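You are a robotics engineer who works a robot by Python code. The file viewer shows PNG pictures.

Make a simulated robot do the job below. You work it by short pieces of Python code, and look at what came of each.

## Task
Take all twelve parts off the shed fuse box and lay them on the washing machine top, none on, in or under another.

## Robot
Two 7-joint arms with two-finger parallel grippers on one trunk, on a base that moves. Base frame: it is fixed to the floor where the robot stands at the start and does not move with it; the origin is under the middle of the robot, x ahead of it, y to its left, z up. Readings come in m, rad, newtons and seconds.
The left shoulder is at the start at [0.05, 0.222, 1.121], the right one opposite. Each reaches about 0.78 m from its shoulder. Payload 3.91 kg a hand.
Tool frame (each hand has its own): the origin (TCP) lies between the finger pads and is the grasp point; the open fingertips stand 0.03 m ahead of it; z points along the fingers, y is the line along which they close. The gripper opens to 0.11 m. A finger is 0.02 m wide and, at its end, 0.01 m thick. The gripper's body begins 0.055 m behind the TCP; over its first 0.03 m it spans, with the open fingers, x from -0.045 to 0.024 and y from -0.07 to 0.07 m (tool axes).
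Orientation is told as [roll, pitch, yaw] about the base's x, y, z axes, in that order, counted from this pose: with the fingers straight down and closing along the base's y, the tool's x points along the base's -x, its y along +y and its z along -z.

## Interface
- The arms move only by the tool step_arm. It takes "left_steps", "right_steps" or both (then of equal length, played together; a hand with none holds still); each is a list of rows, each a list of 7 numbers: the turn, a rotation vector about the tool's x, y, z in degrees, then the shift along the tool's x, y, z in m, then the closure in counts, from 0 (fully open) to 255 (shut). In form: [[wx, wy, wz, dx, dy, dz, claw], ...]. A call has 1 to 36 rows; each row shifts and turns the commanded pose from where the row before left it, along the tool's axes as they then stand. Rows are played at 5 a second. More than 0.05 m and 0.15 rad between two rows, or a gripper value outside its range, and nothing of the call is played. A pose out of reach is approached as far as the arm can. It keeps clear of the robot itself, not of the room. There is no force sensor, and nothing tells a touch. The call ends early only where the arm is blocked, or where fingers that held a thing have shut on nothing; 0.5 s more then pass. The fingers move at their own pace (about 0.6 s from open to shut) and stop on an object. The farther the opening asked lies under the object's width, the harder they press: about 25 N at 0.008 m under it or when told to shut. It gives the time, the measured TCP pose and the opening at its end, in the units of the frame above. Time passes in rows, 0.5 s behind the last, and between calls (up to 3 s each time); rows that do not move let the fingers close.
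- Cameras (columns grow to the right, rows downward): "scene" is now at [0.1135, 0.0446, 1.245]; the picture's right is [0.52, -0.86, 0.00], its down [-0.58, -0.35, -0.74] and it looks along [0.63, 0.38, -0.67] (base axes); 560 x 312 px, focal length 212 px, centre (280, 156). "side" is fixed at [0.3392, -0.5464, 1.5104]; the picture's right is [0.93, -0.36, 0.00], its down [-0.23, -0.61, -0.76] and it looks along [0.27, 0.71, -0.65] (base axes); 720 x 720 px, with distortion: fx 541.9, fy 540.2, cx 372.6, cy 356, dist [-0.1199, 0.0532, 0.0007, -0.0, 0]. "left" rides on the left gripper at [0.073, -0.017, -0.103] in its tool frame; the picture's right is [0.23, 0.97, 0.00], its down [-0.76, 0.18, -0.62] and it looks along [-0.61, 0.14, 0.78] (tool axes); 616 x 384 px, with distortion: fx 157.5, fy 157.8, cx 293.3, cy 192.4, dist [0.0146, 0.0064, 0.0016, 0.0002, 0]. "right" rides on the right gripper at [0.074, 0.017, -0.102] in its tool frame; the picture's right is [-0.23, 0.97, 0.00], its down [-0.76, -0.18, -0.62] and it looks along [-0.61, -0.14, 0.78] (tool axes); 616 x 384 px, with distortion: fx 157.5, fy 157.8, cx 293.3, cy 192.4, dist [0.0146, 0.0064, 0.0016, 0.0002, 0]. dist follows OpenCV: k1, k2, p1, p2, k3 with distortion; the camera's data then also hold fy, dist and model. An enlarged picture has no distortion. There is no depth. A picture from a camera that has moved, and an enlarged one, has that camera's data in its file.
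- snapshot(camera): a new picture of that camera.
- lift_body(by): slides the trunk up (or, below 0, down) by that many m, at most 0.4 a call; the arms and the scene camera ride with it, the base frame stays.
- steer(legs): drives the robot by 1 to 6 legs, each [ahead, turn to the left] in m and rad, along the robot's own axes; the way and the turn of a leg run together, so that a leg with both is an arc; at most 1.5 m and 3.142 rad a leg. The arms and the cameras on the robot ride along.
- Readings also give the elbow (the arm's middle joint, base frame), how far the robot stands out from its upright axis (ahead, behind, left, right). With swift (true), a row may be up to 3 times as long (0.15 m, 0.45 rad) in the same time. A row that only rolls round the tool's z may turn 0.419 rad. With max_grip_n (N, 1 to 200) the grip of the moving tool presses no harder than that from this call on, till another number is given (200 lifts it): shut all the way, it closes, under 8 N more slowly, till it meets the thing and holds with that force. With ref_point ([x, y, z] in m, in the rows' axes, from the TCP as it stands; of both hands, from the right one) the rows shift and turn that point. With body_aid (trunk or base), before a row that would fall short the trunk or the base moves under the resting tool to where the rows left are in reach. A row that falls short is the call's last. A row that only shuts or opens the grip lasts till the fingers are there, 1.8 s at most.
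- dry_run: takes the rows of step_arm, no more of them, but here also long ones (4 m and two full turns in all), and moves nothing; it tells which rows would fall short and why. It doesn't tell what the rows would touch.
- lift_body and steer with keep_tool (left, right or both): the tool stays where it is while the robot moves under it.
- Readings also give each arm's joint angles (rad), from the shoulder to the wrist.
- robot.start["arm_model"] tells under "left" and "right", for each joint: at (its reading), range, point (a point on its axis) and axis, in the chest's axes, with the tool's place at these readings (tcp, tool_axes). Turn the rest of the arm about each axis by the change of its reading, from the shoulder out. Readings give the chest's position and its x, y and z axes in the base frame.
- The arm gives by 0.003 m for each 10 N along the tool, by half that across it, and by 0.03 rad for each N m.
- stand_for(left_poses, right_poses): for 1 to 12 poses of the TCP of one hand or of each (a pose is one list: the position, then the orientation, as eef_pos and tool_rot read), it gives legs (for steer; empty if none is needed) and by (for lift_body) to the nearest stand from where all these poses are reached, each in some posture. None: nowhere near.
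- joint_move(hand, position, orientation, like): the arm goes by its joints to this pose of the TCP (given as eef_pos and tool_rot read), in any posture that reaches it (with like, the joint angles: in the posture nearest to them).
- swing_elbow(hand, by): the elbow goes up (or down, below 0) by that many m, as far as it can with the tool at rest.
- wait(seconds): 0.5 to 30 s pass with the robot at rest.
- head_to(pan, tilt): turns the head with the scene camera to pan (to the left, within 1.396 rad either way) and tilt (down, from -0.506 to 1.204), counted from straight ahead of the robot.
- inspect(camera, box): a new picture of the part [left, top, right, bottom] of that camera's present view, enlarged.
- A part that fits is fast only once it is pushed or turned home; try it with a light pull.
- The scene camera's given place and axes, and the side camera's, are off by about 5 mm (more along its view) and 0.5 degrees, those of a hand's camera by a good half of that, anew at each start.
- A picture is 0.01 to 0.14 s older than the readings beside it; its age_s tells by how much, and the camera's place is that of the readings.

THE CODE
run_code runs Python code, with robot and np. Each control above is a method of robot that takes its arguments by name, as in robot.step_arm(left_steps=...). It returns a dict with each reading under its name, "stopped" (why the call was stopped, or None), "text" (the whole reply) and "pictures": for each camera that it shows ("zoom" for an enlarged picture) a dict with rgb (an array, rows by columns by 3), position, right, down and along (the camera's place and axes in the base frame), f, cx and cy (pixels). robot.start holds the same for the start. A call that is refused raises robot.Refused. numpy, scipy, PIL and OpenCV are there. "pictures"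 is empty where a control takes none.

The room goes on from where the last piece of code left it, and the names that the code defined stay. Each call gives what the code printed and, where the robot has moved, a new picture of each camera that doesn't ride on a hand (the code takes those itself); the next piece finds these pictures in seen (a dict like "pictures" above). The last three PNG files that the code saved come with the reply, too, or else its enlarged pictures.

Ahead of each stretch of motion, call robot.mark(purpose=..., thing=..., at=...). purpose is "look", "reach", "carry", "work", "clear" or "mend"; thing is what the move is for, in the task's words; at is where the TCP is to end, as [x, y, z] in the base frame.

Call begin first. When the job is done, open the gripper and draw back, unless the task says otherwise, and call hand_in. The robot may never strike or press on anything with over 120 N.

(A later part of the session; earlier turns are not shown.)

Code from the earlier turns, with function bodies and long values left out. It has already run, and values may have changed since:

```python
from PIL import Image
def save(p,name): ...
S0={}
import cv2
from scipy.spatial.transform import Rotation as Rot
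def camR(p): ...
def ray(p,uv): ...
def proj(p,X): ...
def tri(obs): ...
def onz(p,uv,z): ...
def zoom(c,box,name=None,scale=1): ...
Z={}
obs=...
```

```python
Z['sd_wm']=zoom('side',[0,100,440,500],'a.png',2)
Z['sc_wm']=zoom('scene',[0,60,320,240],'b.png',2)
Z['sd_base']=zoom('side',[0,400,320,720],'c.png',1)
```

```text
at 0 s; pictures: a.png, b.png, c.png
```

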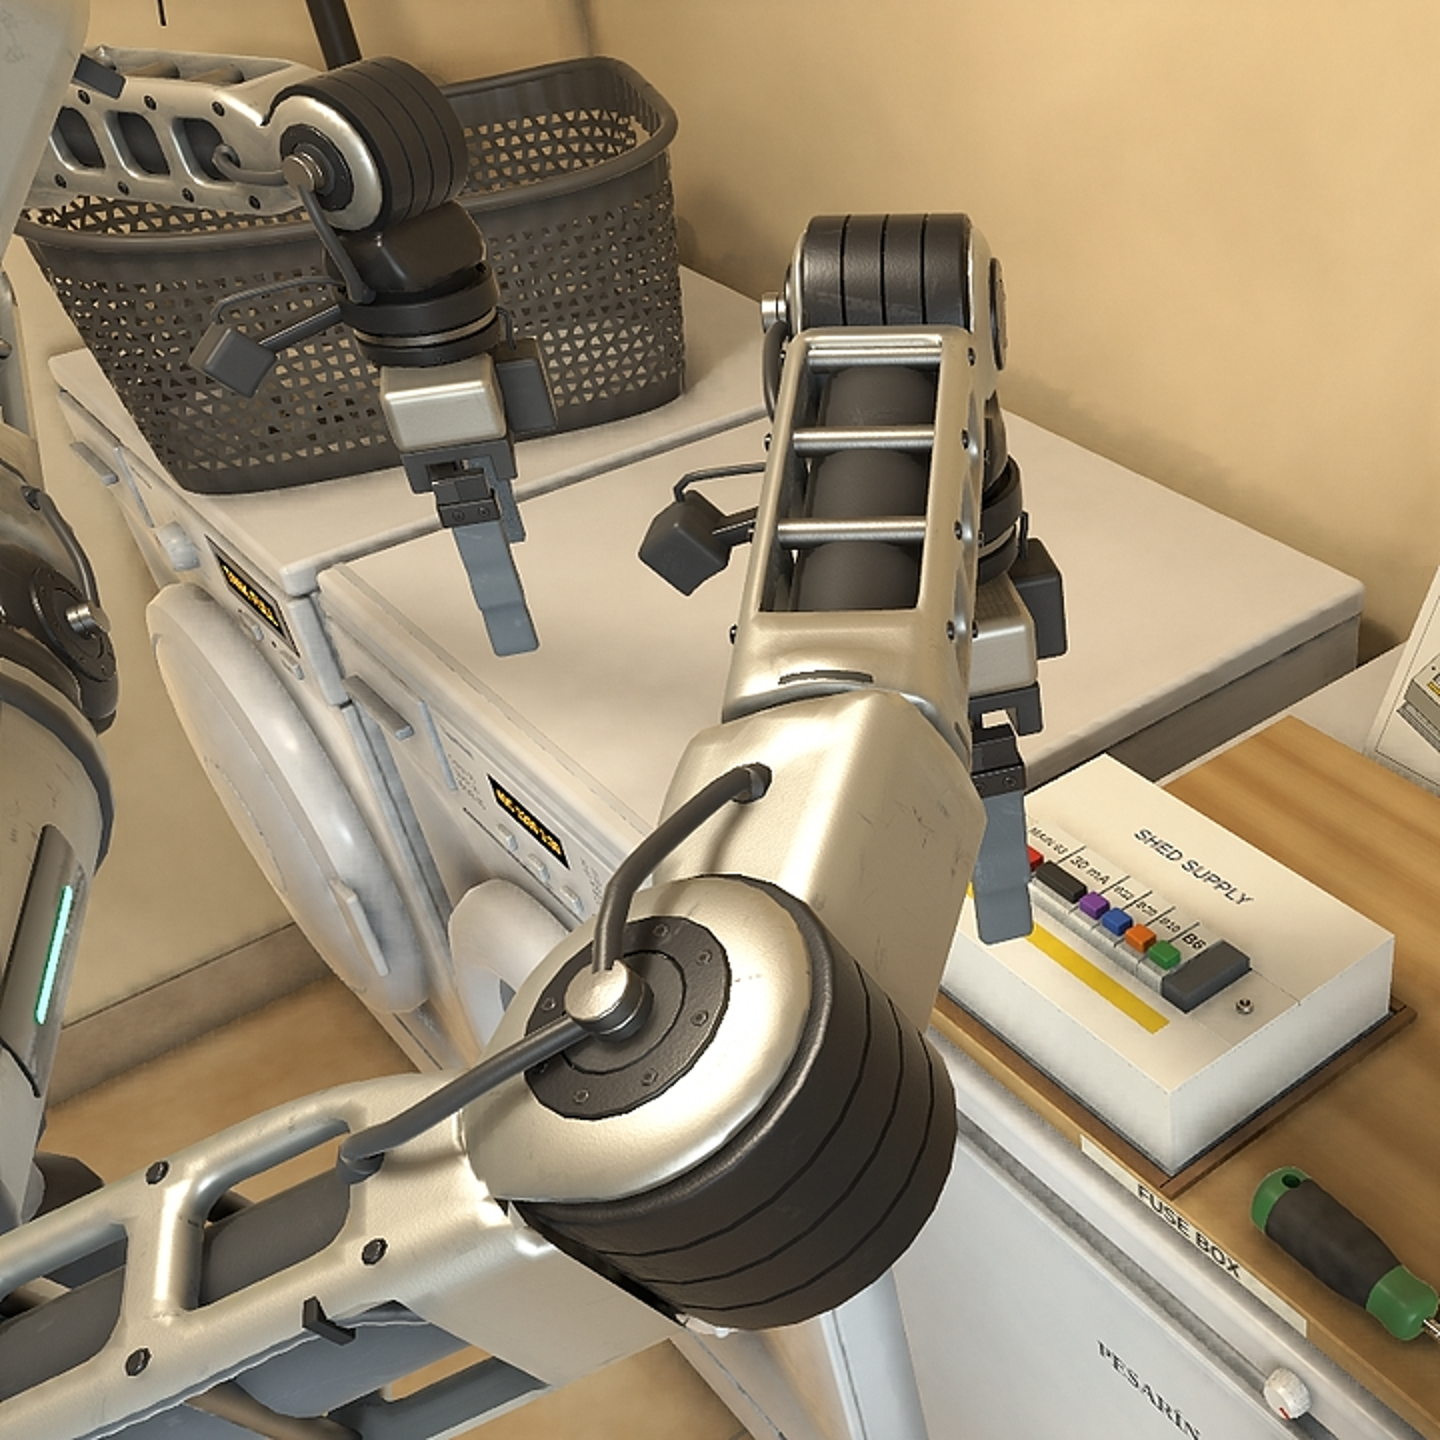

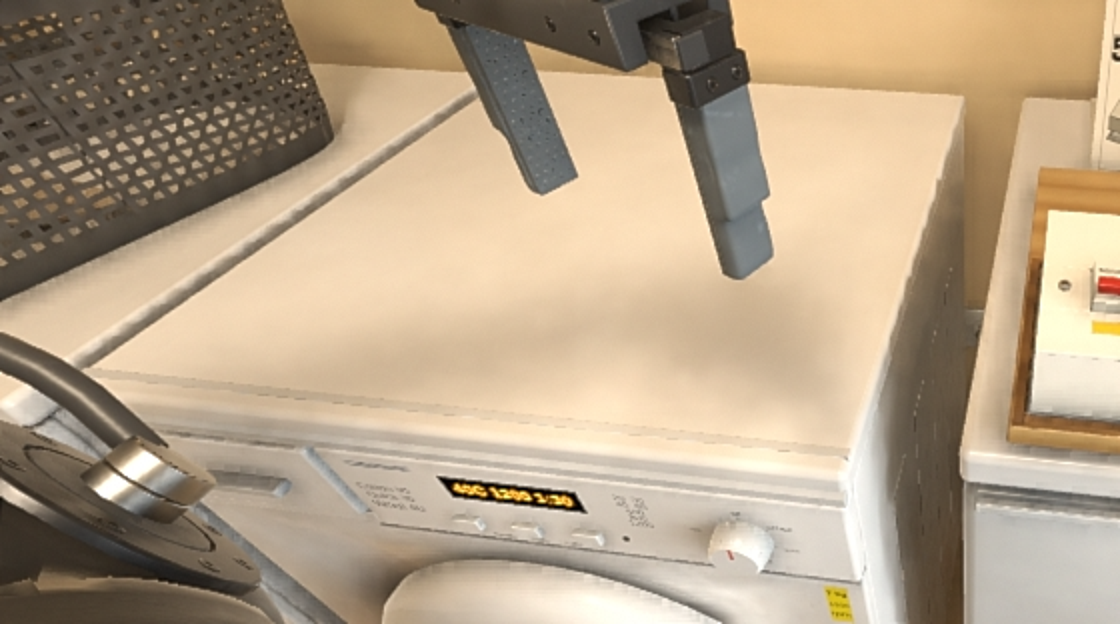

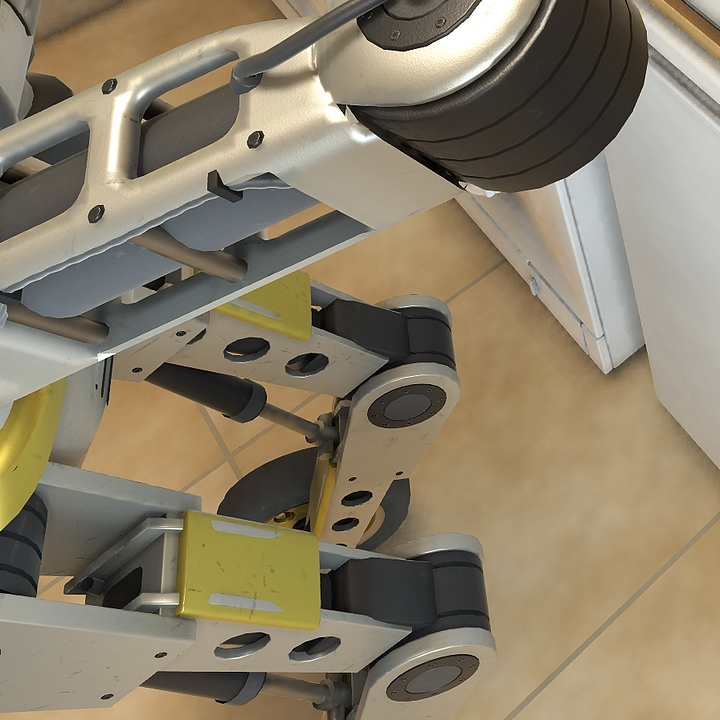

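```python
Z['L0']=S0['left'];Z['R0']=S0['right']
th=np.arctan2(0.389,0.921)
def toF(X): 
    X=np.array(X,float); return np.array([np.cos(th)*X[0]+np.sin(th)*X[1],-np.sin(th)*X[0]+np.cos(th)*X[1],X[2]])
def frF(X): 
    X=np.array(X,float); return np.array([np.cos(th)*X[0]-np.sin(th)*X[1],np.sin(th)*X[0]+np.cos(th)*X[1],X[2]])
o2={
'hole':[('sd_drv',184,217),('sc_drv',197,207),('r_drv',760,309)],
'tip':[('sd_drv',986,963),('sc_drv',1012,375)],
'blk':[('sd_drv',906,900),('sc_drv',950,365)],
'h1':[('sd_drv',1062,729),('sc_drv',812,217),('r_drv',329,725)],
'h2':[('sd_drv',1239,861),('sc_drv',970,232)],
'lab':[('sd_drv',224,569),('sc_drv',378,430),('r_drv',505,208)],
'knob':[('sd_drv',167,800),('sc_drv',381,613),('r_drv',423,60)],
'wmBR':[('sd_wm',1360,582),('sc_wm',963,96),('R0',957,427)],
'wmFL':[('sd_wm',322,570),('sc_wm',55,385),('L0',1232,100)],
'wmFR':[('sc_wm',845,455),('L0',555,283)],
'wmBL':[('sc_wm',480,92),('L0',920,508)],
'wmknob':[('sc_wm',736,550),('L0',615,217)],
'door':[('L0',740,130),('sc_wm',540,640)],
'kneeL':[('L0',500,95),('sd_base',900,690)],
'kneeR':[('L0',345,48),('sd_base',970,1190),('R0',483,20)],
}
for k,o in o2.items():
    X,e=tri([(Z[c],(u/2,v/2)) for c,u,v in o]); print(k,X,toF(X),e)
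Z['l_wm']=zoom('left',[260,50,460,160],'a.png',2)
Z['sc_wm2']=zoom('scene',[100,170,260,250],'b.png',2)
Z['sd_wm2']=zoom('side',[80,240,200,360],'c.png',2)
```

```text
hole [ 0.5524 -0.0743  0.8992] [ 0.4799 -0.2834  0.8992] [0.0009 0.0025 0.0028]
tip [ 0.6239 -0.2515  0.874 ] [ 0.4769 -0.4744  0.874 ] [0.0002 0.0002]
blk [ 0.6163 -0.2377  0.8767] [ 0.4753 -0.4587  0.8767] [0.0004 0.0004]
h1 [ 0.6606 -0.216   0.8727] [ 0.5245 -0.456   0.8727] [0.0005 0.0025 0.0025]
h2 [ 0.6737 -0.2505  0.8749] [ 0.5232 -0.4929  0.8749] [0.0004 0.0004]
lab [ 0.5397 -0.1269  0.8639] [ 0.4478 -0.3269  0.8639] [0.0011 0.0029 0.0032]
knob [ 0.5218 -0.1455  0.8258] [ 0.4241 -0.3371  0.8258] [0.0013 0.0028 0.0032]
wmBR [0.8514 0.5021 0.8517] [0.9797 0.1313 0.8517] [0.0005 0.0016 0.0016]
wmFL [0.097  0.7089 0.9004] [0.3652 0.6153 0.9004] [0.0116 0.011  0.0075]
wmFR [0.3329 0.2799 0.8472] [0.4156 0.1283 0.8472] [0.0036 0.0036]
wmBL [0.4057 0.6884 1.0022] [0.6415 0.4763 1.0022] [0.0176 0.0176]
wmknob [0.2646 0.336  0.7763] [0.3745 0.2065 0.7763] [0.0042 0.0042]
door [0.1551 0.4703 0.685 ] [0.3259 0.3729 0.685 ] [0.0088 0.0088]
kneeL [0.1825 0.126  0.44  ] [0.2171 0.045  0.44  ] [0.0046 0.0046]
kneeR [ 0.1877 -0.1173  0.4444] [ 0.1273 -0.1811  0.4444] [0.0046 0.0016 0.0034]
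at 0 s; pictures: a.png, b.png, c.png
```

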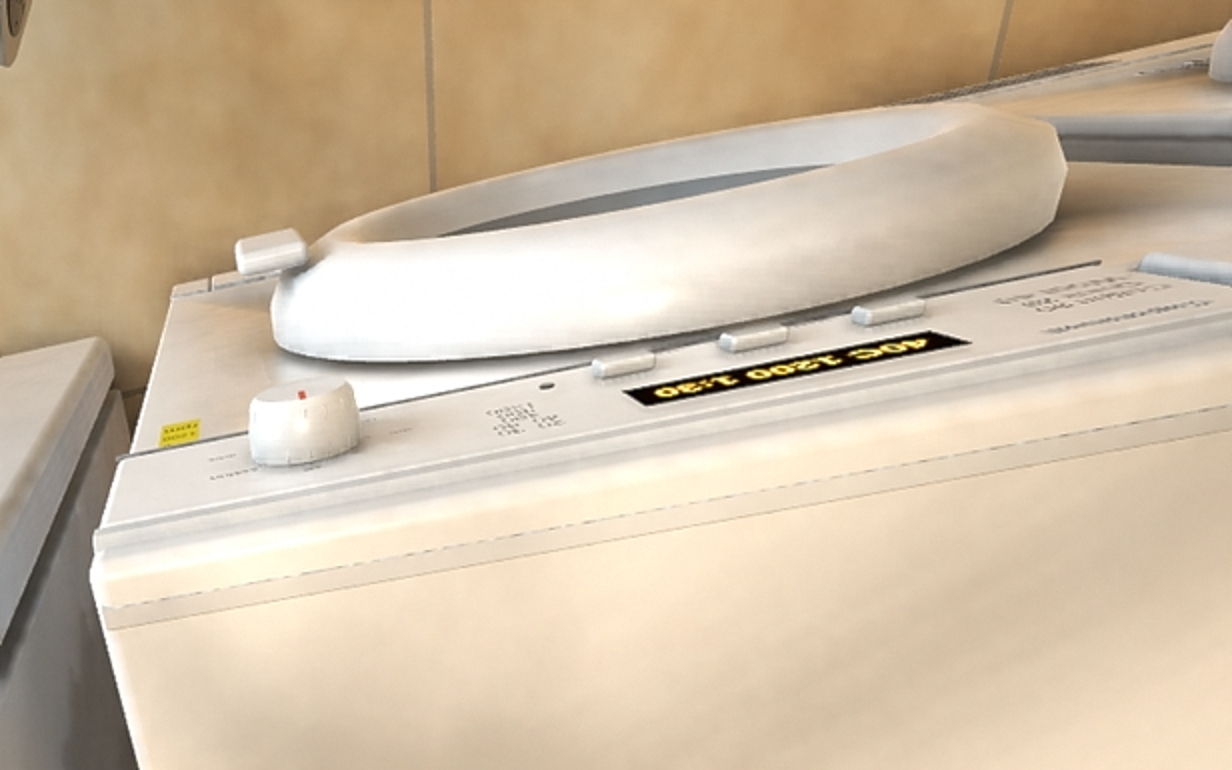

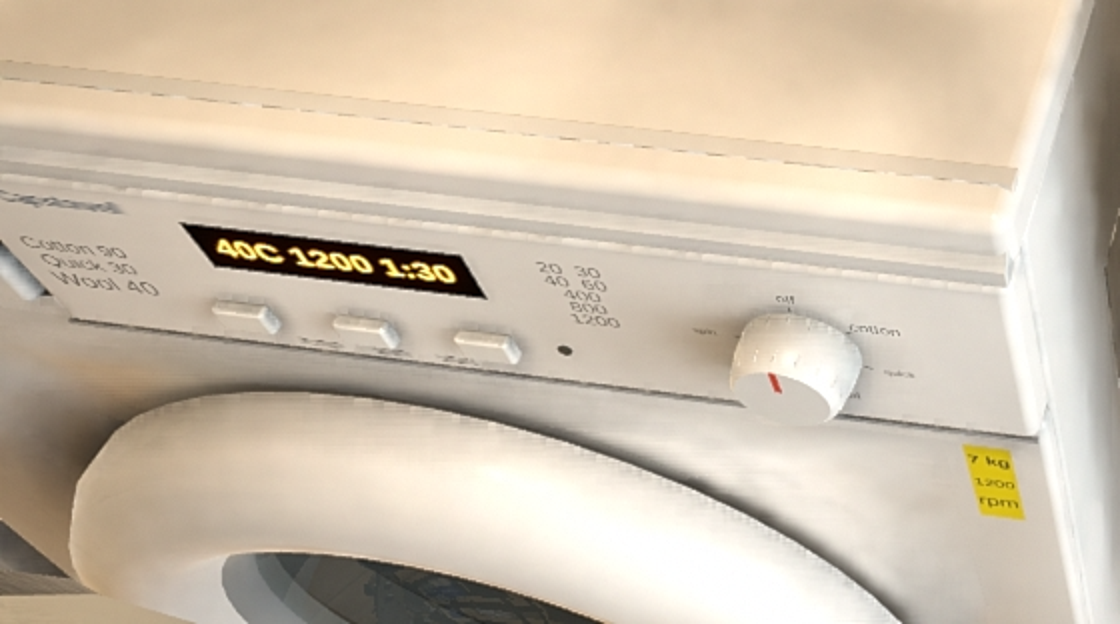

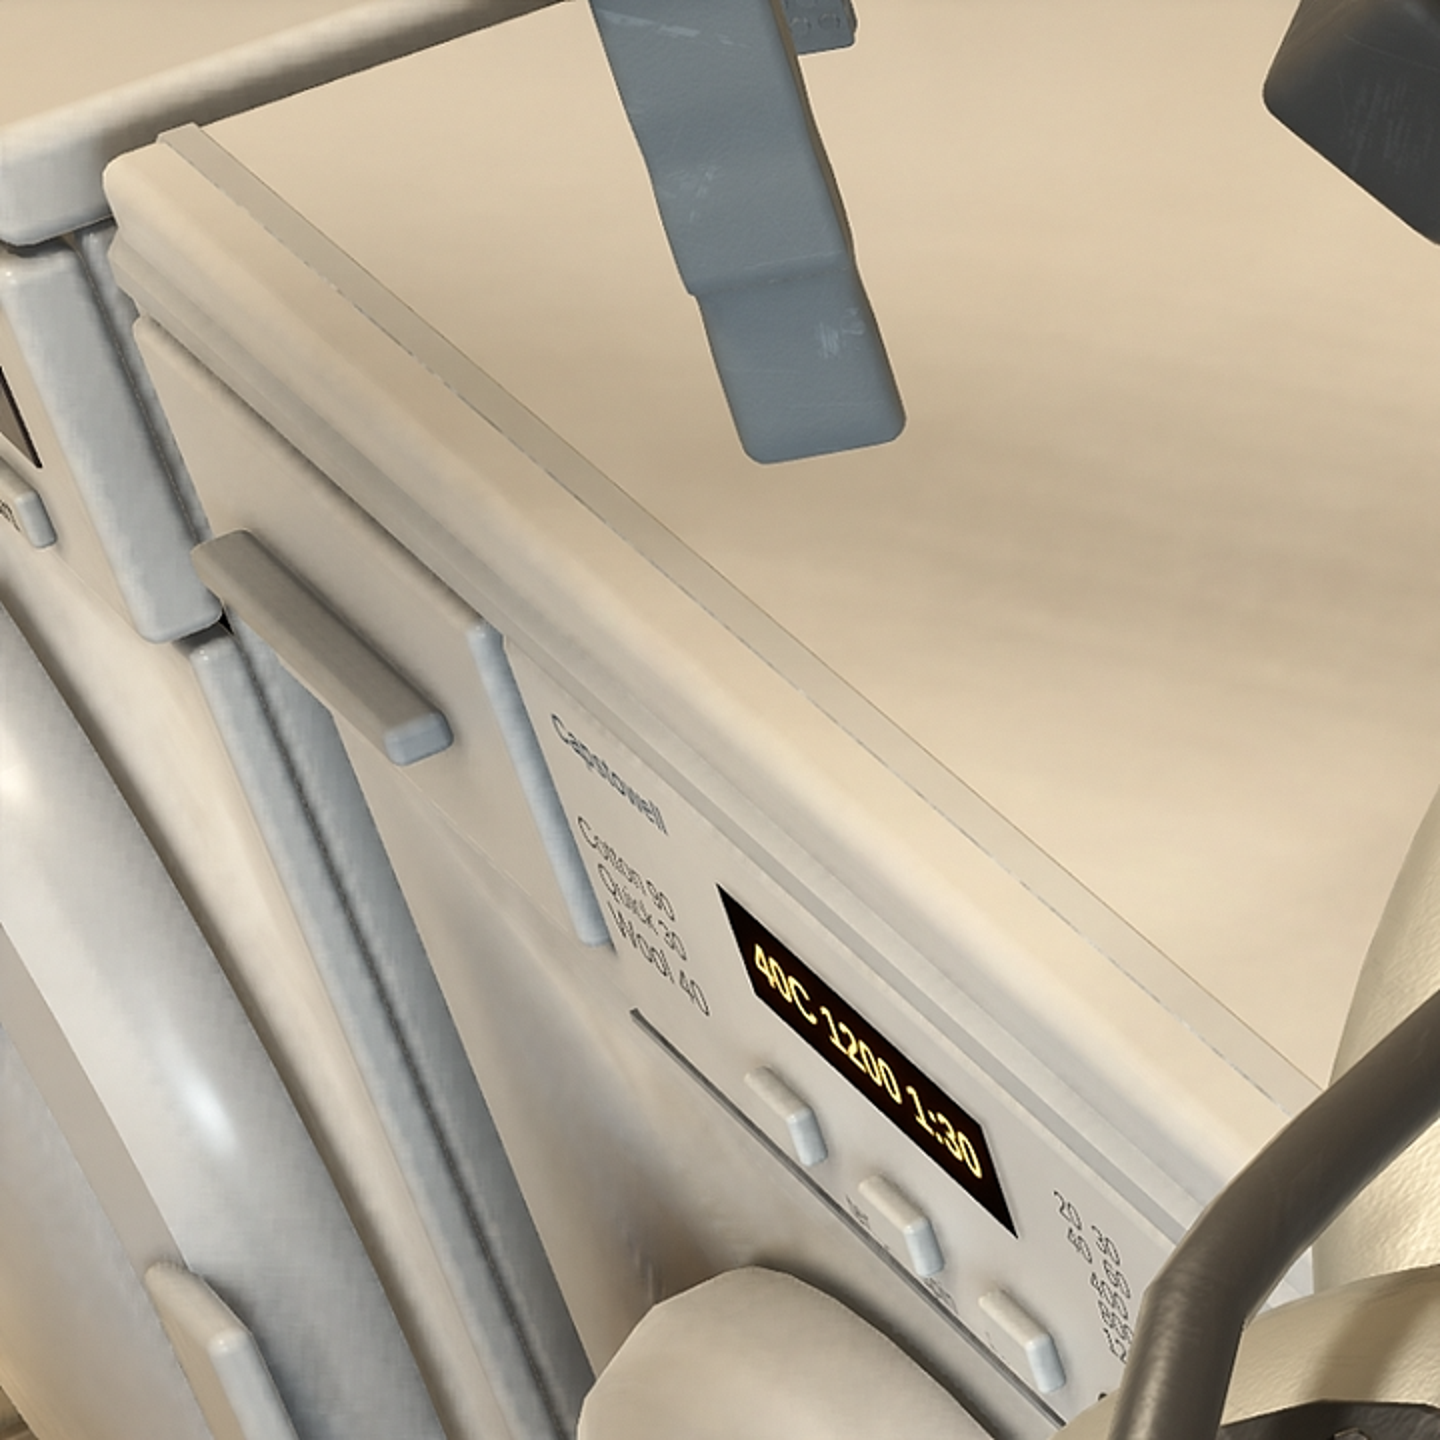

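```python
AM=robot.start['arm_model']
R0=np.diag([-1.,1,-1])
def rpy2R(r): return Rot.from_euler('xyz',r).as_matrix()@R0
def R2rpy(R): return Rot.from_matrix(R@R0).as_euler('xyz')
def Rz(a): return Rot.from_rotvec([0,0,a]).as_matrix()
def RV(v): return Rot.from_rotvec(v).as_matrix()
def LG(R): return Rot.from_matrix(R).as_rotvec()
def fk(h,q,full=False):
    m=AM[h];R=np.eye(3);t=np.zeros(3);pts=[];axs=[]
    for i in range(7):
        a=np.array(m['axis'][i]);a=a/np.linalg.norm(a);p=np.array(m['point'][i])
        pts.append(R@p+t);axs.append(R@a)
        Ri=RV(a*(q[i]-m['at'][i]));t=R@(p-Ri@p)+t;R=R@Ri
    T=np.array(m['tool_axes']).T;u,s,vt=np.linalg.svd(T);T=u@vt
    P=R@np.array(m['tcp'])+t
    return (P,R@T,np.array(pts),np.array(axs)) if full else (P,R@T)
def ik(h,P,R,q0,n=60):
    q=np.array(q0,float);rg=np.array(AM[h]['range'])
    for _ in range(n):
        p,r,pts,axs=fk(h,q,True)
        e=np.r_[P-p,0.3*LG(R@r.T)]
        if np.linalg.norm(e)<1e-5:break
        J=np.vstack([np.cross(axs,p-pts).T,0.3*axs.T])
        dq=J.T@np.linalg.solve(J@J.T+1e-4*np.eye(6),e)
        lim=((q+dq<rg[:,0])|(q+dq>rg[:,1]))
        if lim.any():
            J[:,lim]=0;dq=J.T@np.linalg.solve(J@J.T+1e-4*np.eye(6),e)
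        q=np.clip(q+dq*min(1,0.3/max(abs(dq).max(),1e-9)),rg[:,0],rg[:,1])
    return q,np.linalg.norm(e)
U=frF([1,0,0]);V=frF([0,1,0]);W=np.array([0,0,1.])
def down(yawF): return Rz(th+np.radians(yawF))@R0
def horiz(azF,pitch=0):
    # tool z along azimuth azF (deg, from the box's back direction), pitched down, camera on top
    return Rz(th+np.radians(azF))@RV([0,np.radians(pitch),0])@np.array([[0,0,1],[0,-1,0],[1,0,0.]])
def follow(h,q,poses,ch,Rc):
    p,r=fk(h,q)
    for name,P,R in poses:
        P=Rc.T@(P-ch);R=Rc.T@R;w=LG(R@r.T);em=0
        for s in np.linspace(0,1,16)[1:]:
            q,e=ik(h,p+s*(P-p),RV(w*s)@r,q);em=max(em,e)
        p,r=P,R;print(h,name,q.round(2),round(em,4),toF(Rc@fk(h,q,True)[2][3]+ch).round(2))
    return q
ch=frF([0.12,-0.025,1.20]);Rc=Rz(th)
follow('right',AM['right']['at'],[('pick',frF([.477,-.35,.90]),down(-90)),('hand',frF([.52,-.21,1.08]),horiz(60)),('cover',frF([.54,-.235,.92]),down(90)),('cover2',frF([.54,.14,.90]),down(90))],ch,Rc)
follow('left',AM['left']['at'],[('hand',frF([.52,-.21,1.2]),down(-30)),('sR',frF([.523,-.207,1.107]),down(-30)),('sL',frF([.523,-.008,1.107]),down(-30)),('cover',frF([.54,.02,.92]),down(90)),('cover2',frF([.54,.39,.90]),down(90)),('mod',frF([.523,-.18,.93]),down(90)),('bar',frF([.59,-.15,.91]),down(90)),('pl',frF([.68,.3,.9]),down(90))],ch,Rc)
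print(robot.dry_run(right_steps=[[0,0,10,0,0,0.01,0]]))
```

```text
right pick [ 1.46  1.29 -1.84  2.03 -1.77  1.25 -0.79] 0.0 [ 0.27 -0.53  1.18]
right hand [ 1.23  1.48 -1.67  2.17  0.53  0.46 -2.44] 0.0 [ 0.21 -0.54  1.18]
right cover [ 0.63  0.61 -0.62  1.87  0.9  -1.98 -0.82] 0.0 [ 0.33 -0.41  1.01]
right cover2 [ 1.1  -0.38 -1.26  0.88  0.93 -1.64 -0.4 ] 0.0 [ 0.41 -0.12  1.08]
left hand [-0.94  2.55  1.43  1.61 -1.14  1.27 -1.8 ] 0.3983 [0.38 0.35 1.35]
left sR [-1.15  2.55  1.84  2.05 -1.57  1.41 -2.13] 0.3979 [0.4  0.35 1.31]
left sL [-1.15  2.55  1.39  1.95 -1.22  1.38 -2.31] 0.2473 [0.41 0.35 1.3 ]
left cover [-1.15  2.55  0.9   2.02 -1.43  0.9  -0.29] 0.0978 [0.41 0.35 1.29]
left cover2 [-1.08  2.08  0.49  1.63 -1.32  0.94 -1.22] 0.0808 [0.31 0.45 1.26]
left mod [-1.15  2.56  1.07  2.06 -1.31  0.82 -0.27] 0.2452 [0.41 0.35 1.3 ]
left bar [-1.15  2.56  0.99  1.95 -1.29  0.78 -0.4 ] 0.2449 [0.41 0.35 1.3 ]
left pl [-1.15  2.56  0.42  1.32 -0.85  0.82 -1.31] 0.2225 [0.41 0.35 1.29]
{'stopped': None, 'text': 'every row is in reach', 'every row is in reach': '', 'pictures': {}}
at 0 s; pictures: scene, side
```

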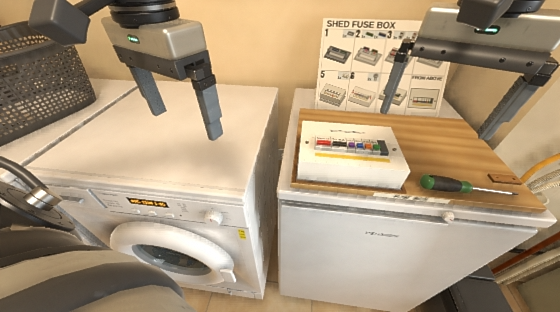

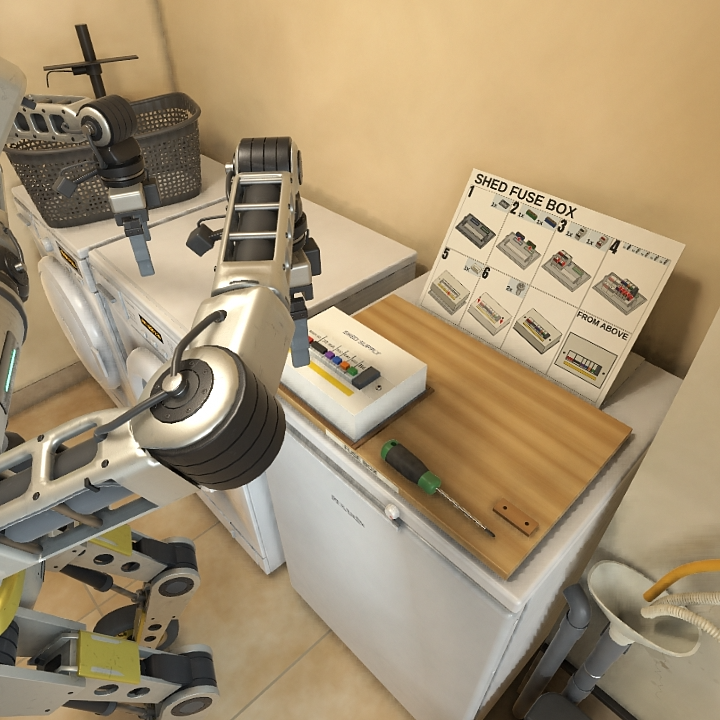

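```python
st=robot.start
def longrows(P,R,poses,claw=0):
    rows=[]
    for P2,R2 in poses:
        rows.append([*np.degrees(LG(R.T@R2)),*(R.T@(P2-P)),claw]);P,R=P2,R2
    return [[float(x) for x in r] for r in rows]
ch0=np.array([0,0,1.1214])
def eq(P,R): return Rc.T@(P-ch)+ch0,Rc.T@R
L=[(frF([.47,-.15,1.25]),down(-30)),(frF([.47,-.15,1.15]),down(-30)),(frF([.523,-.207,1.107]),down(-30)),(frF([.523,-.008,1.107]),down(-30)),(frF([.54,.02,.92]),down(90)),(frF([.54,.39,.90]),down(90)),(frF([.523,-.18,.93]),down(90)),(frF([.59,-.15,.91]),down(90)),(frF([.68,.3,.9]),down(90))]
print(robot.dry_run(left_steps=longrows(np.array(st['left_eef_pos']),rpy2R(st['left_tool_rot']),[eq(*x) for x in L]))['text'])
Rr=[(frF([.477,-.35,1.0]),down(-90)),(frF([.477,-.35,.90]),down(-90)),(frF([.47,-.15,1.1]),horiz(60)),(frF([.54,-.235,.92]),down(90)),(frF([.54,.14,.90]),down(90))]
print(robot.dry_run(right_steps=longrows(np.array(st['right_eef_pos']),rpy2R(st['right_tool_rot']),[eq(*x) for x in Rr]))['text'])
rng=np.random.default_rng(0)
def sols(h,P,R,n=40,chest=None):
    c,Rcc=(ch,Rc) if chest is None else chest
    rg=np.array(AM[h]['range']);out=[]
    for i in range(n):
        q,e=ik(h,Rcc.T@(P-c),Rcc.T@R,rng.uniform(rg[:,0],rg[:,1]),80)
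        if e<1e-3: out.append((q,toF(Rcc@fk(h,q,True)[2][3]+c)))
    out.sort(key=lambda x:-x[1][2])
    for q,el in out: print(q.round(2),el.round(2))
    return out
_=sols('left',*L[2])
```

```text
left hand would fall short: row 1, 2, 3, 4, 5, 6, 7, 8, 9 (row 1: joint 2 at its end (1 is at the shoulder); short by 0.222 m and 0.262 rad; another posture of the arm reaches the last pose; with body_aid the robot looks for a place from which the rows are in reach)
right hand would fall short: row 4, 5 (row 4: joint 4 at its end (1 is at the shoulder); short by 0.187 m and 2.496 rad; another posture of the arm reaches the last pose; with body_aid the robot looks for a place from which the rows are in reach)
[ 1.9  -0.4  -1.67  0.89 -1.19  1.59 -2.38] [0.42 0.06 1.28]
[ 1.85 -0.4  -1.59  0.89  1.86 -1.63  0.77] [0.43 0.06 1.27]
[ 1.85 -0.4  -1.59  0.89  1.85 -1.63  0.77] [0.43 0.06 1.27]
[ 1.78 -0.4  -1.48  0.89 -1.42  1.7  -2.36] [0.43 0.06 1.26]
at 0 s; pictures: scene, side
```

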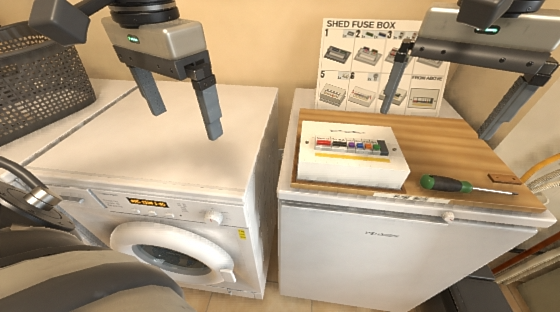

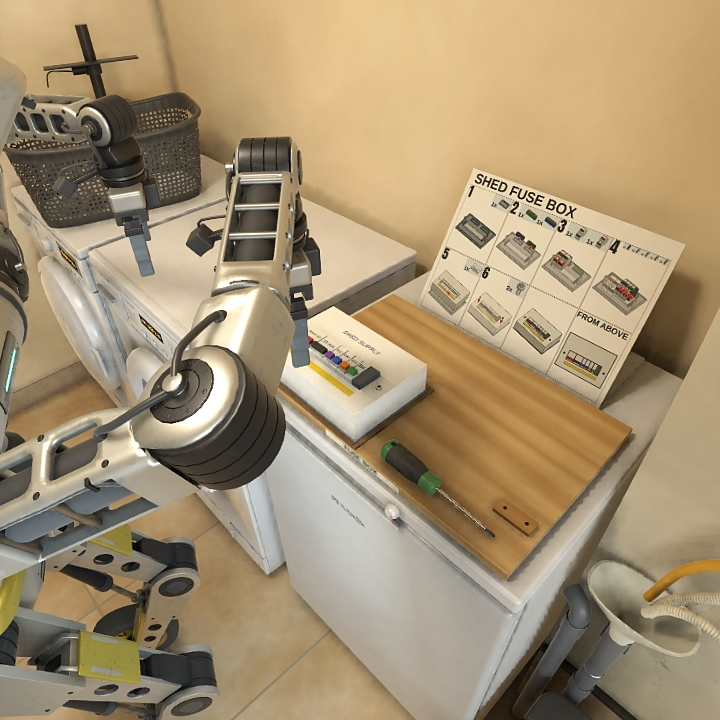

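```python
hd=0.25;s_=0.11
ch=np.array([s_/hd*np.sin(hd),s_/hd*(1-np.cos(hd)),1.21]);Rc=Rz(hd)
qL=np.array([1.6,0.2,-1.45,1.4,-1.4,1.7,-2.0])
qL,e=ik('left',Rc.T@(frF([.47,-.05,1.17])-ch),Rc.T@down(-30),qL);print(qL,e)
for s in np.linspace(0,1,7):
    q=np.array(AM['left']['at'])*(1-s)+s*qL;p,r,pts,_=fk('left',q,True);print(toF(Rc@p+ch),r[:,2],toF(Rc@pts[3]+ch))
follow('left',qL,[('hand',frF([.50,-.18,1.14]),down(-30)),('sR',frF([.523,-.207,1.107]),down(-30)),('sL',frF([.523,-.008,1.107]),down(-30)),('cover',frF([.54,.02,.92]),RV(U*-0.6)@down(90)),('cover2',frF([.54,.39,.90]),RV(U*-0.6)@down(90)),('mod',frF([.523,-.18,.93]),down(90)),('bar',frF([.59,-.15,.91]),down(90)),('pl',frF([.66,.3,.9]),down(90)),('pl',frF([.5,.55,.9]),down(90))],ch,Rc)
_=follow('right',AM['right']['at'],[('pick',frF([.477,-.35,.90]),down(-90)),('hand',frF([.50,-.18,1.08]),horiz(60)),('cover',frF([.54,-.235,.92]),horiz(90,50)),('cover2',frF([.54,.14,.90]),horiz(90,50))],ch,Rc)

CMD={};CLAW={'left':0.,'right':0.};LAST={'r':robot.start}
def w2c(w): return float(np.clip(255*(1-w/0.11),0,255))
def sync(r,hands=('left','right')):
    LAST['r']=r
    for h in hands: CMD[h]=(np.array(r[h+'_eef_pos'],float),rpy2R(r[h+'_tool_rot']))
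sync(robot.start)
from scipy.spatial.transform import Slerp
def plan(h,wps,blend=0.6,start=None):
    # wps: dicts P,R,c (claw),v (m/s),w (rad/s),T (least time)
    P,R=start or CMD[h];c=CLAW[h];ts=[0];Ps=[P];Rs=[R];cs=[c]
    for w in wps:
        P2=np.array(w.get('P',P),float);R2=w.get('R',R);c=w.get('c',c)
        T=max(np.linalg.norm(P2-P)/w.get('v',0.21),np.linalg.norm(LG(R2@R.T))/w.get('w',0.7),w.get('T',0.02))
        ts.append(ts[-1]+T);Ps.append(P2);Rs.append(R2);cs.append(c);P,R=P2,R2
    ts=np.array(ts);Ps=np.array(Ps);sl=Slerp(ts,Rot.from_matrix(np.array(Rs)))
    n=int(np.ceil((ts[-1]+blend)/0.2-1e-6));out=[]
    for t in np.linspace(0,ts[-1]+blend,n+1)[1:]:
        tt=np.clip(np.linspace(t-blend,t,31),0,ts[-1])
        out.append((np.array([np.interp(tt,ts,Ps[:,k]).mean() for k in range(3)]),sl(tt).mean().as_matrix(),float(np.interp(t,ts,cs))))
    return out
def torows(h,poses,start=None):
    P,R=start or CMD[h];rows=[]
    for P2,R2,c in poses:
        rows.append([round(float(x),6) for x in [*np.degrees(LG(R.T@R2)),*(R.T@(P2-P)),c]]);P,R=P2,R2
    return rows
def report(r,hands=('left','right')):
    print('t',r['t'],'stopped',r['stopped'],'chest',r['chest position'])
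    for h in hands:
        P=np.array(r[h+'_eef_pos']);R=rpy2R(r[h+'_tool_rot'])
        print(h,'F',toF(P),'err mm',(toF(P-CMD[h][0])*1e3).round(1),'rot err',toF(LG(R@CMD[h][1].T)).round(3),'w',r[h+'_width'],'q',r[h+'_joint angles'],'elb',toF(r[h+'_elbow']).round(2))
def run(left=None,right=None,dry=False,check=True,**kw):
    ps={h:list(p) for h,p in (('left',left),('right',right)) if p}
    n=max(len(p) for p in ps.values())
    for h in ps: ps[h]+= [ps[h][-1]]*(n-len(ps[h]))
    assert n<=36,n
    args={h+'_steps':torows(h,ps[h]) for h in ps}
    if dry or check:
        t=robot.dry_run(**args)['text']
        if dry: print(n,'rows:',t);return
        if 'every row is in reach' not in t: raise RuntimeError(t)
    r=robot.step_arm(**args,**kw);LAST['r']=r
    for h in ps: CMD[h]=ps[h][-1][:2];CLAW[h]=ps[h][-1][2]
    report(r,list(ps))
    if r['stopped']: print(r['text']);raise RuntimeError('stopped')
    return r
def grip(h,c,**kw): return run(**{h:[(*CMD[h],float(c))]},check=False,**kw)
```

```text
[ 1.7905  0.3585 -1.3116  1.802  -1.2836  1.8428 -2.0053] 1.5127618827137554e-07
[0.4133 0.2309 1.1875] [-0.0005 -0.001  -1.    ] [0.2157 0.4404 1.3574]
[0.4341 0.243  1.1752] [ 0.0576 -0.2502 -0.9665] [0.221  0.4718 1.275 ]
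[0.4602 0.2195 1.1574] [ 0.046  -0.4422 -0.8957] [0.2643 0.4709 1.2031]
[0.4843 0.1624 1.1495] [-0.034  -0.53   -0.8473] [0.3329 0.4391 1.163 ]
[0.4941 0.086  1.1549] [-0.1251 -0.4812 -0.8676] [0.4054 0.3821 1.1659]
[0.4858 0.0097 1.1647] [-0.1364 -0.2928 -0.9464] [0.4587 0.3082 1.2089]
[ 0.47 -0.05  1.17] [ 0. -0. -1.] [0.4755 0.2264 1.2771]
left hand [ 1.77 -0.06 -1.41  1.28 -1.42  1.76 -2.14] 0.0 [0.47 0.1  1.27]
left sR [ 1.72 -0.17 -1.47  1.09 -1.47  1.71 -2.24] 0.0 [0.46 0.07 1.26]
left sL [ 1.69  0.52 -1.42  1.8  -1.42  1.75 -2.21] 0.0 [0.47 0.27 1.24]
left cover [ 1.16  0.91 -1.5   1.87 -1.57  0.88 -0.58] 0.0 [0.4  0.37 1.13]
left cover2 [ 0.97  1.44 -1.42  1.26 -0.86  1.23 -1.87] 0.0 [0.28 0.46 1.18]
left mod [ 1.34 -0.06 -1.56  1.23 -1.8   1.51 -0.13] 0.0 [0.47 0.1  1.14]
left bar [ 1.32 -0.04 -1.56  1.   -1.79  1.46 -0.37] 0.0 [0.47 0.11 1.14]
left pl [ 1.28  0.99 -1.52  1.23 -1.66  1.34 -1.17] 0.0 [0.39 0.39 1.16]
left pl [ 1.13  1.59 -1.57  1.26 -1.42  1.15 -1.78] 0.0 [0.25 0.48 1.2 ]
right pick [ 1.44  0.99 -1.81  1.84 -1.74  1.26 -0.83] 0.0 [ 0.26 -0.52  1.18]
right hand [ 0.69  1.11 -1.03  2.11 -0.28  0.3  -1.74] 0.0 [ 0.18 -0.53  1.1 ]
right cover [ 1.33  0.82 -1.7   1.51 -1.01  0.97 -1.32] 0.0 [ 0.3  -0.49  1.16]
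right cover2 [ 1.32 -0.19 -1.83  1.05 -1.24  0.67 -0.69] 0.0 [ 0.41 -0.22  1.13]
at 0 s; pictures: none, as the robot has not moved
```

```python
def mark(p,t,at): robot.mark(purpose=p,thing=t,at=[round(float(x),4) for x in at])
mark('reach','screwdriver',frF([.477,-.345,.90]))
r=robot.steer(legs=[[0.11,0.25]]);print(r['text'])
r=robot.lift_body(by=0.09)
r=robot.head_to(pan=0.12,tilt=0.8);print(r['text']);sync(r)
```

```text
t: 1.7
left_eef_pos: [0.2894, 0.3743, 1.0988]
left_tool_rot: [-0.001, 0.0, 0.248]
left_width: 0.1099
left_joint angles: [0.208, 2.068, 0.264, 2.265, -0.888, 1.597, -2.424]
left_elbow: [0.0296, 0.4887, 1.2659]
right_eef_pos: [0.5277, 0.1176, 1.1109]
right_tool_rot: [-0.001, -0.001, 0.247]
right_width: 0.1101
right_joint angles: [1.916, 0.194, -1.44, 1.382, -1.264, 1.82, -1.892]
right_elbow: [0.4876, -0.1579, 1.2231]
trunk travel left (down, up): [-0.363, 0.119]
robot x, y, heading: [0.1043, 0.0163, 0.251]
stands out: [0.478, 0.293, 0.556, 0.322]
chest position: [0.1072, 0.0144, 1.1209]
chest axes: [[0.9693, 0.2457, 0.0002], [-0.2457, 0.9693, 0.0], [-0.0002, -0.0001, 1.0]]
head pan, tilt: [0.545, 0.74]
t: 4.7
left_eef_pos: [0.2897, 0.3731, 1.1888]
left_tool_rot: [-0.001, 0.0, 0.248]
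left_width: 0.1099
left_joint angles: [0.209, 2.068, 0.265, 2.265, -0.887, 1.599, -2.424]
left_elbow: [0.0267, 0.4893, 1.3605]
right_eef_pos: [0.5263, 0.1179, 1.201]
right_tool_rot: [-0.001, -0.001, 0.247]
right_width: 0.1101
right_joint angles: [1.918, 0.192, -1.438, 1.382, -1.264, 1.82, -1.89]
right_elbow: [0.4876, -0.1597, 1.3133]
trunk travel left (down, up): [-0.453, 0.029]
robot x, y, heading: [0.1047, 0.0163, 0.251]
stands out: [0.478, 0.293, 0.556, 0.322]
chest position: [0.1084, 0.014, 1.211]
chest axes: [[0.9693, 0.2459, 0.0], [-0.2459, 0.9693, 0.0], [0.0, 0.0, 1.0]]
head pan, tilt: [0.12, 0.801]
at 5 s; pictures: scene, side
```

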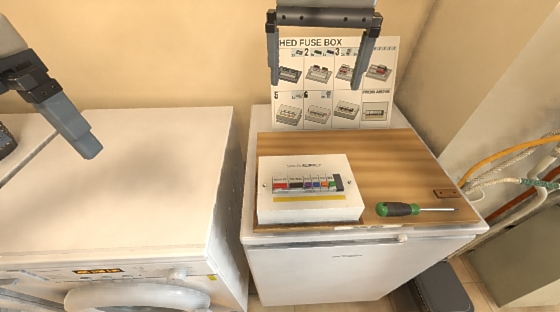

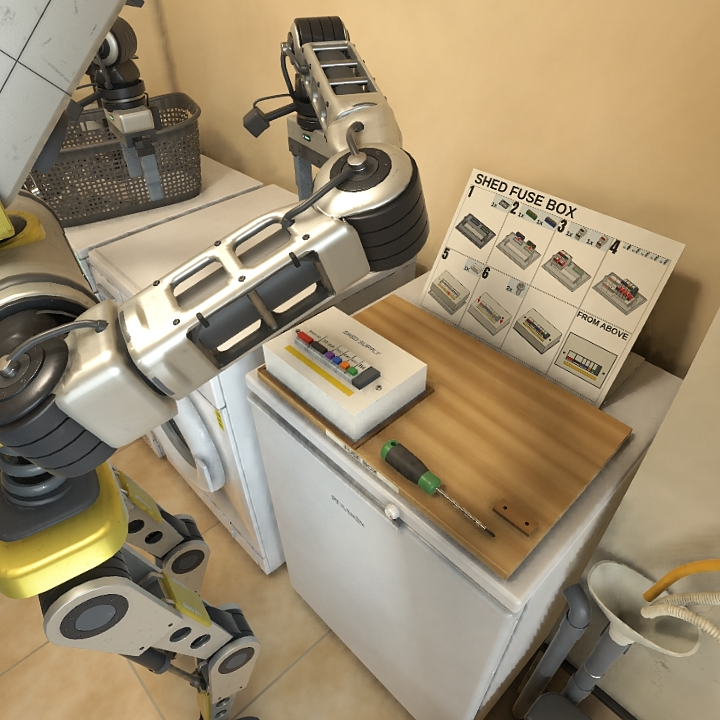

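```python
def zat(c,X,half,name=None,scale=2):
    p=robot.snapshot(camera=c)['pictures'][c];u,v=proj(p,X);H,Wd=p['rgb'].shape[:2]
    hv=half*H/Wd
    u=np.clip(u,half,Wd-half);v=np.clip(v,hv,H-hv)
    z=zoom(c,[u-half,v-hv,u+half,v+hv],name,scale);z['cam']=c
    z['tools']={h:(np.array(LAST['r'][h+'_eef_pos']),rpy2R(LAST['r'][h+'_tool_rot'])) for h in ('left','right')}
    return z
C=frF([.53,-.11,.92])
Z['sd1']=zat('side',C,95,'a.png');Z['sc1']=zat('scene',C,75,'b.png');Z['r1']=zat('right',C,85,'c.png')
```

```text
at 5 s; pictures: a.png, b.png, c.png
```

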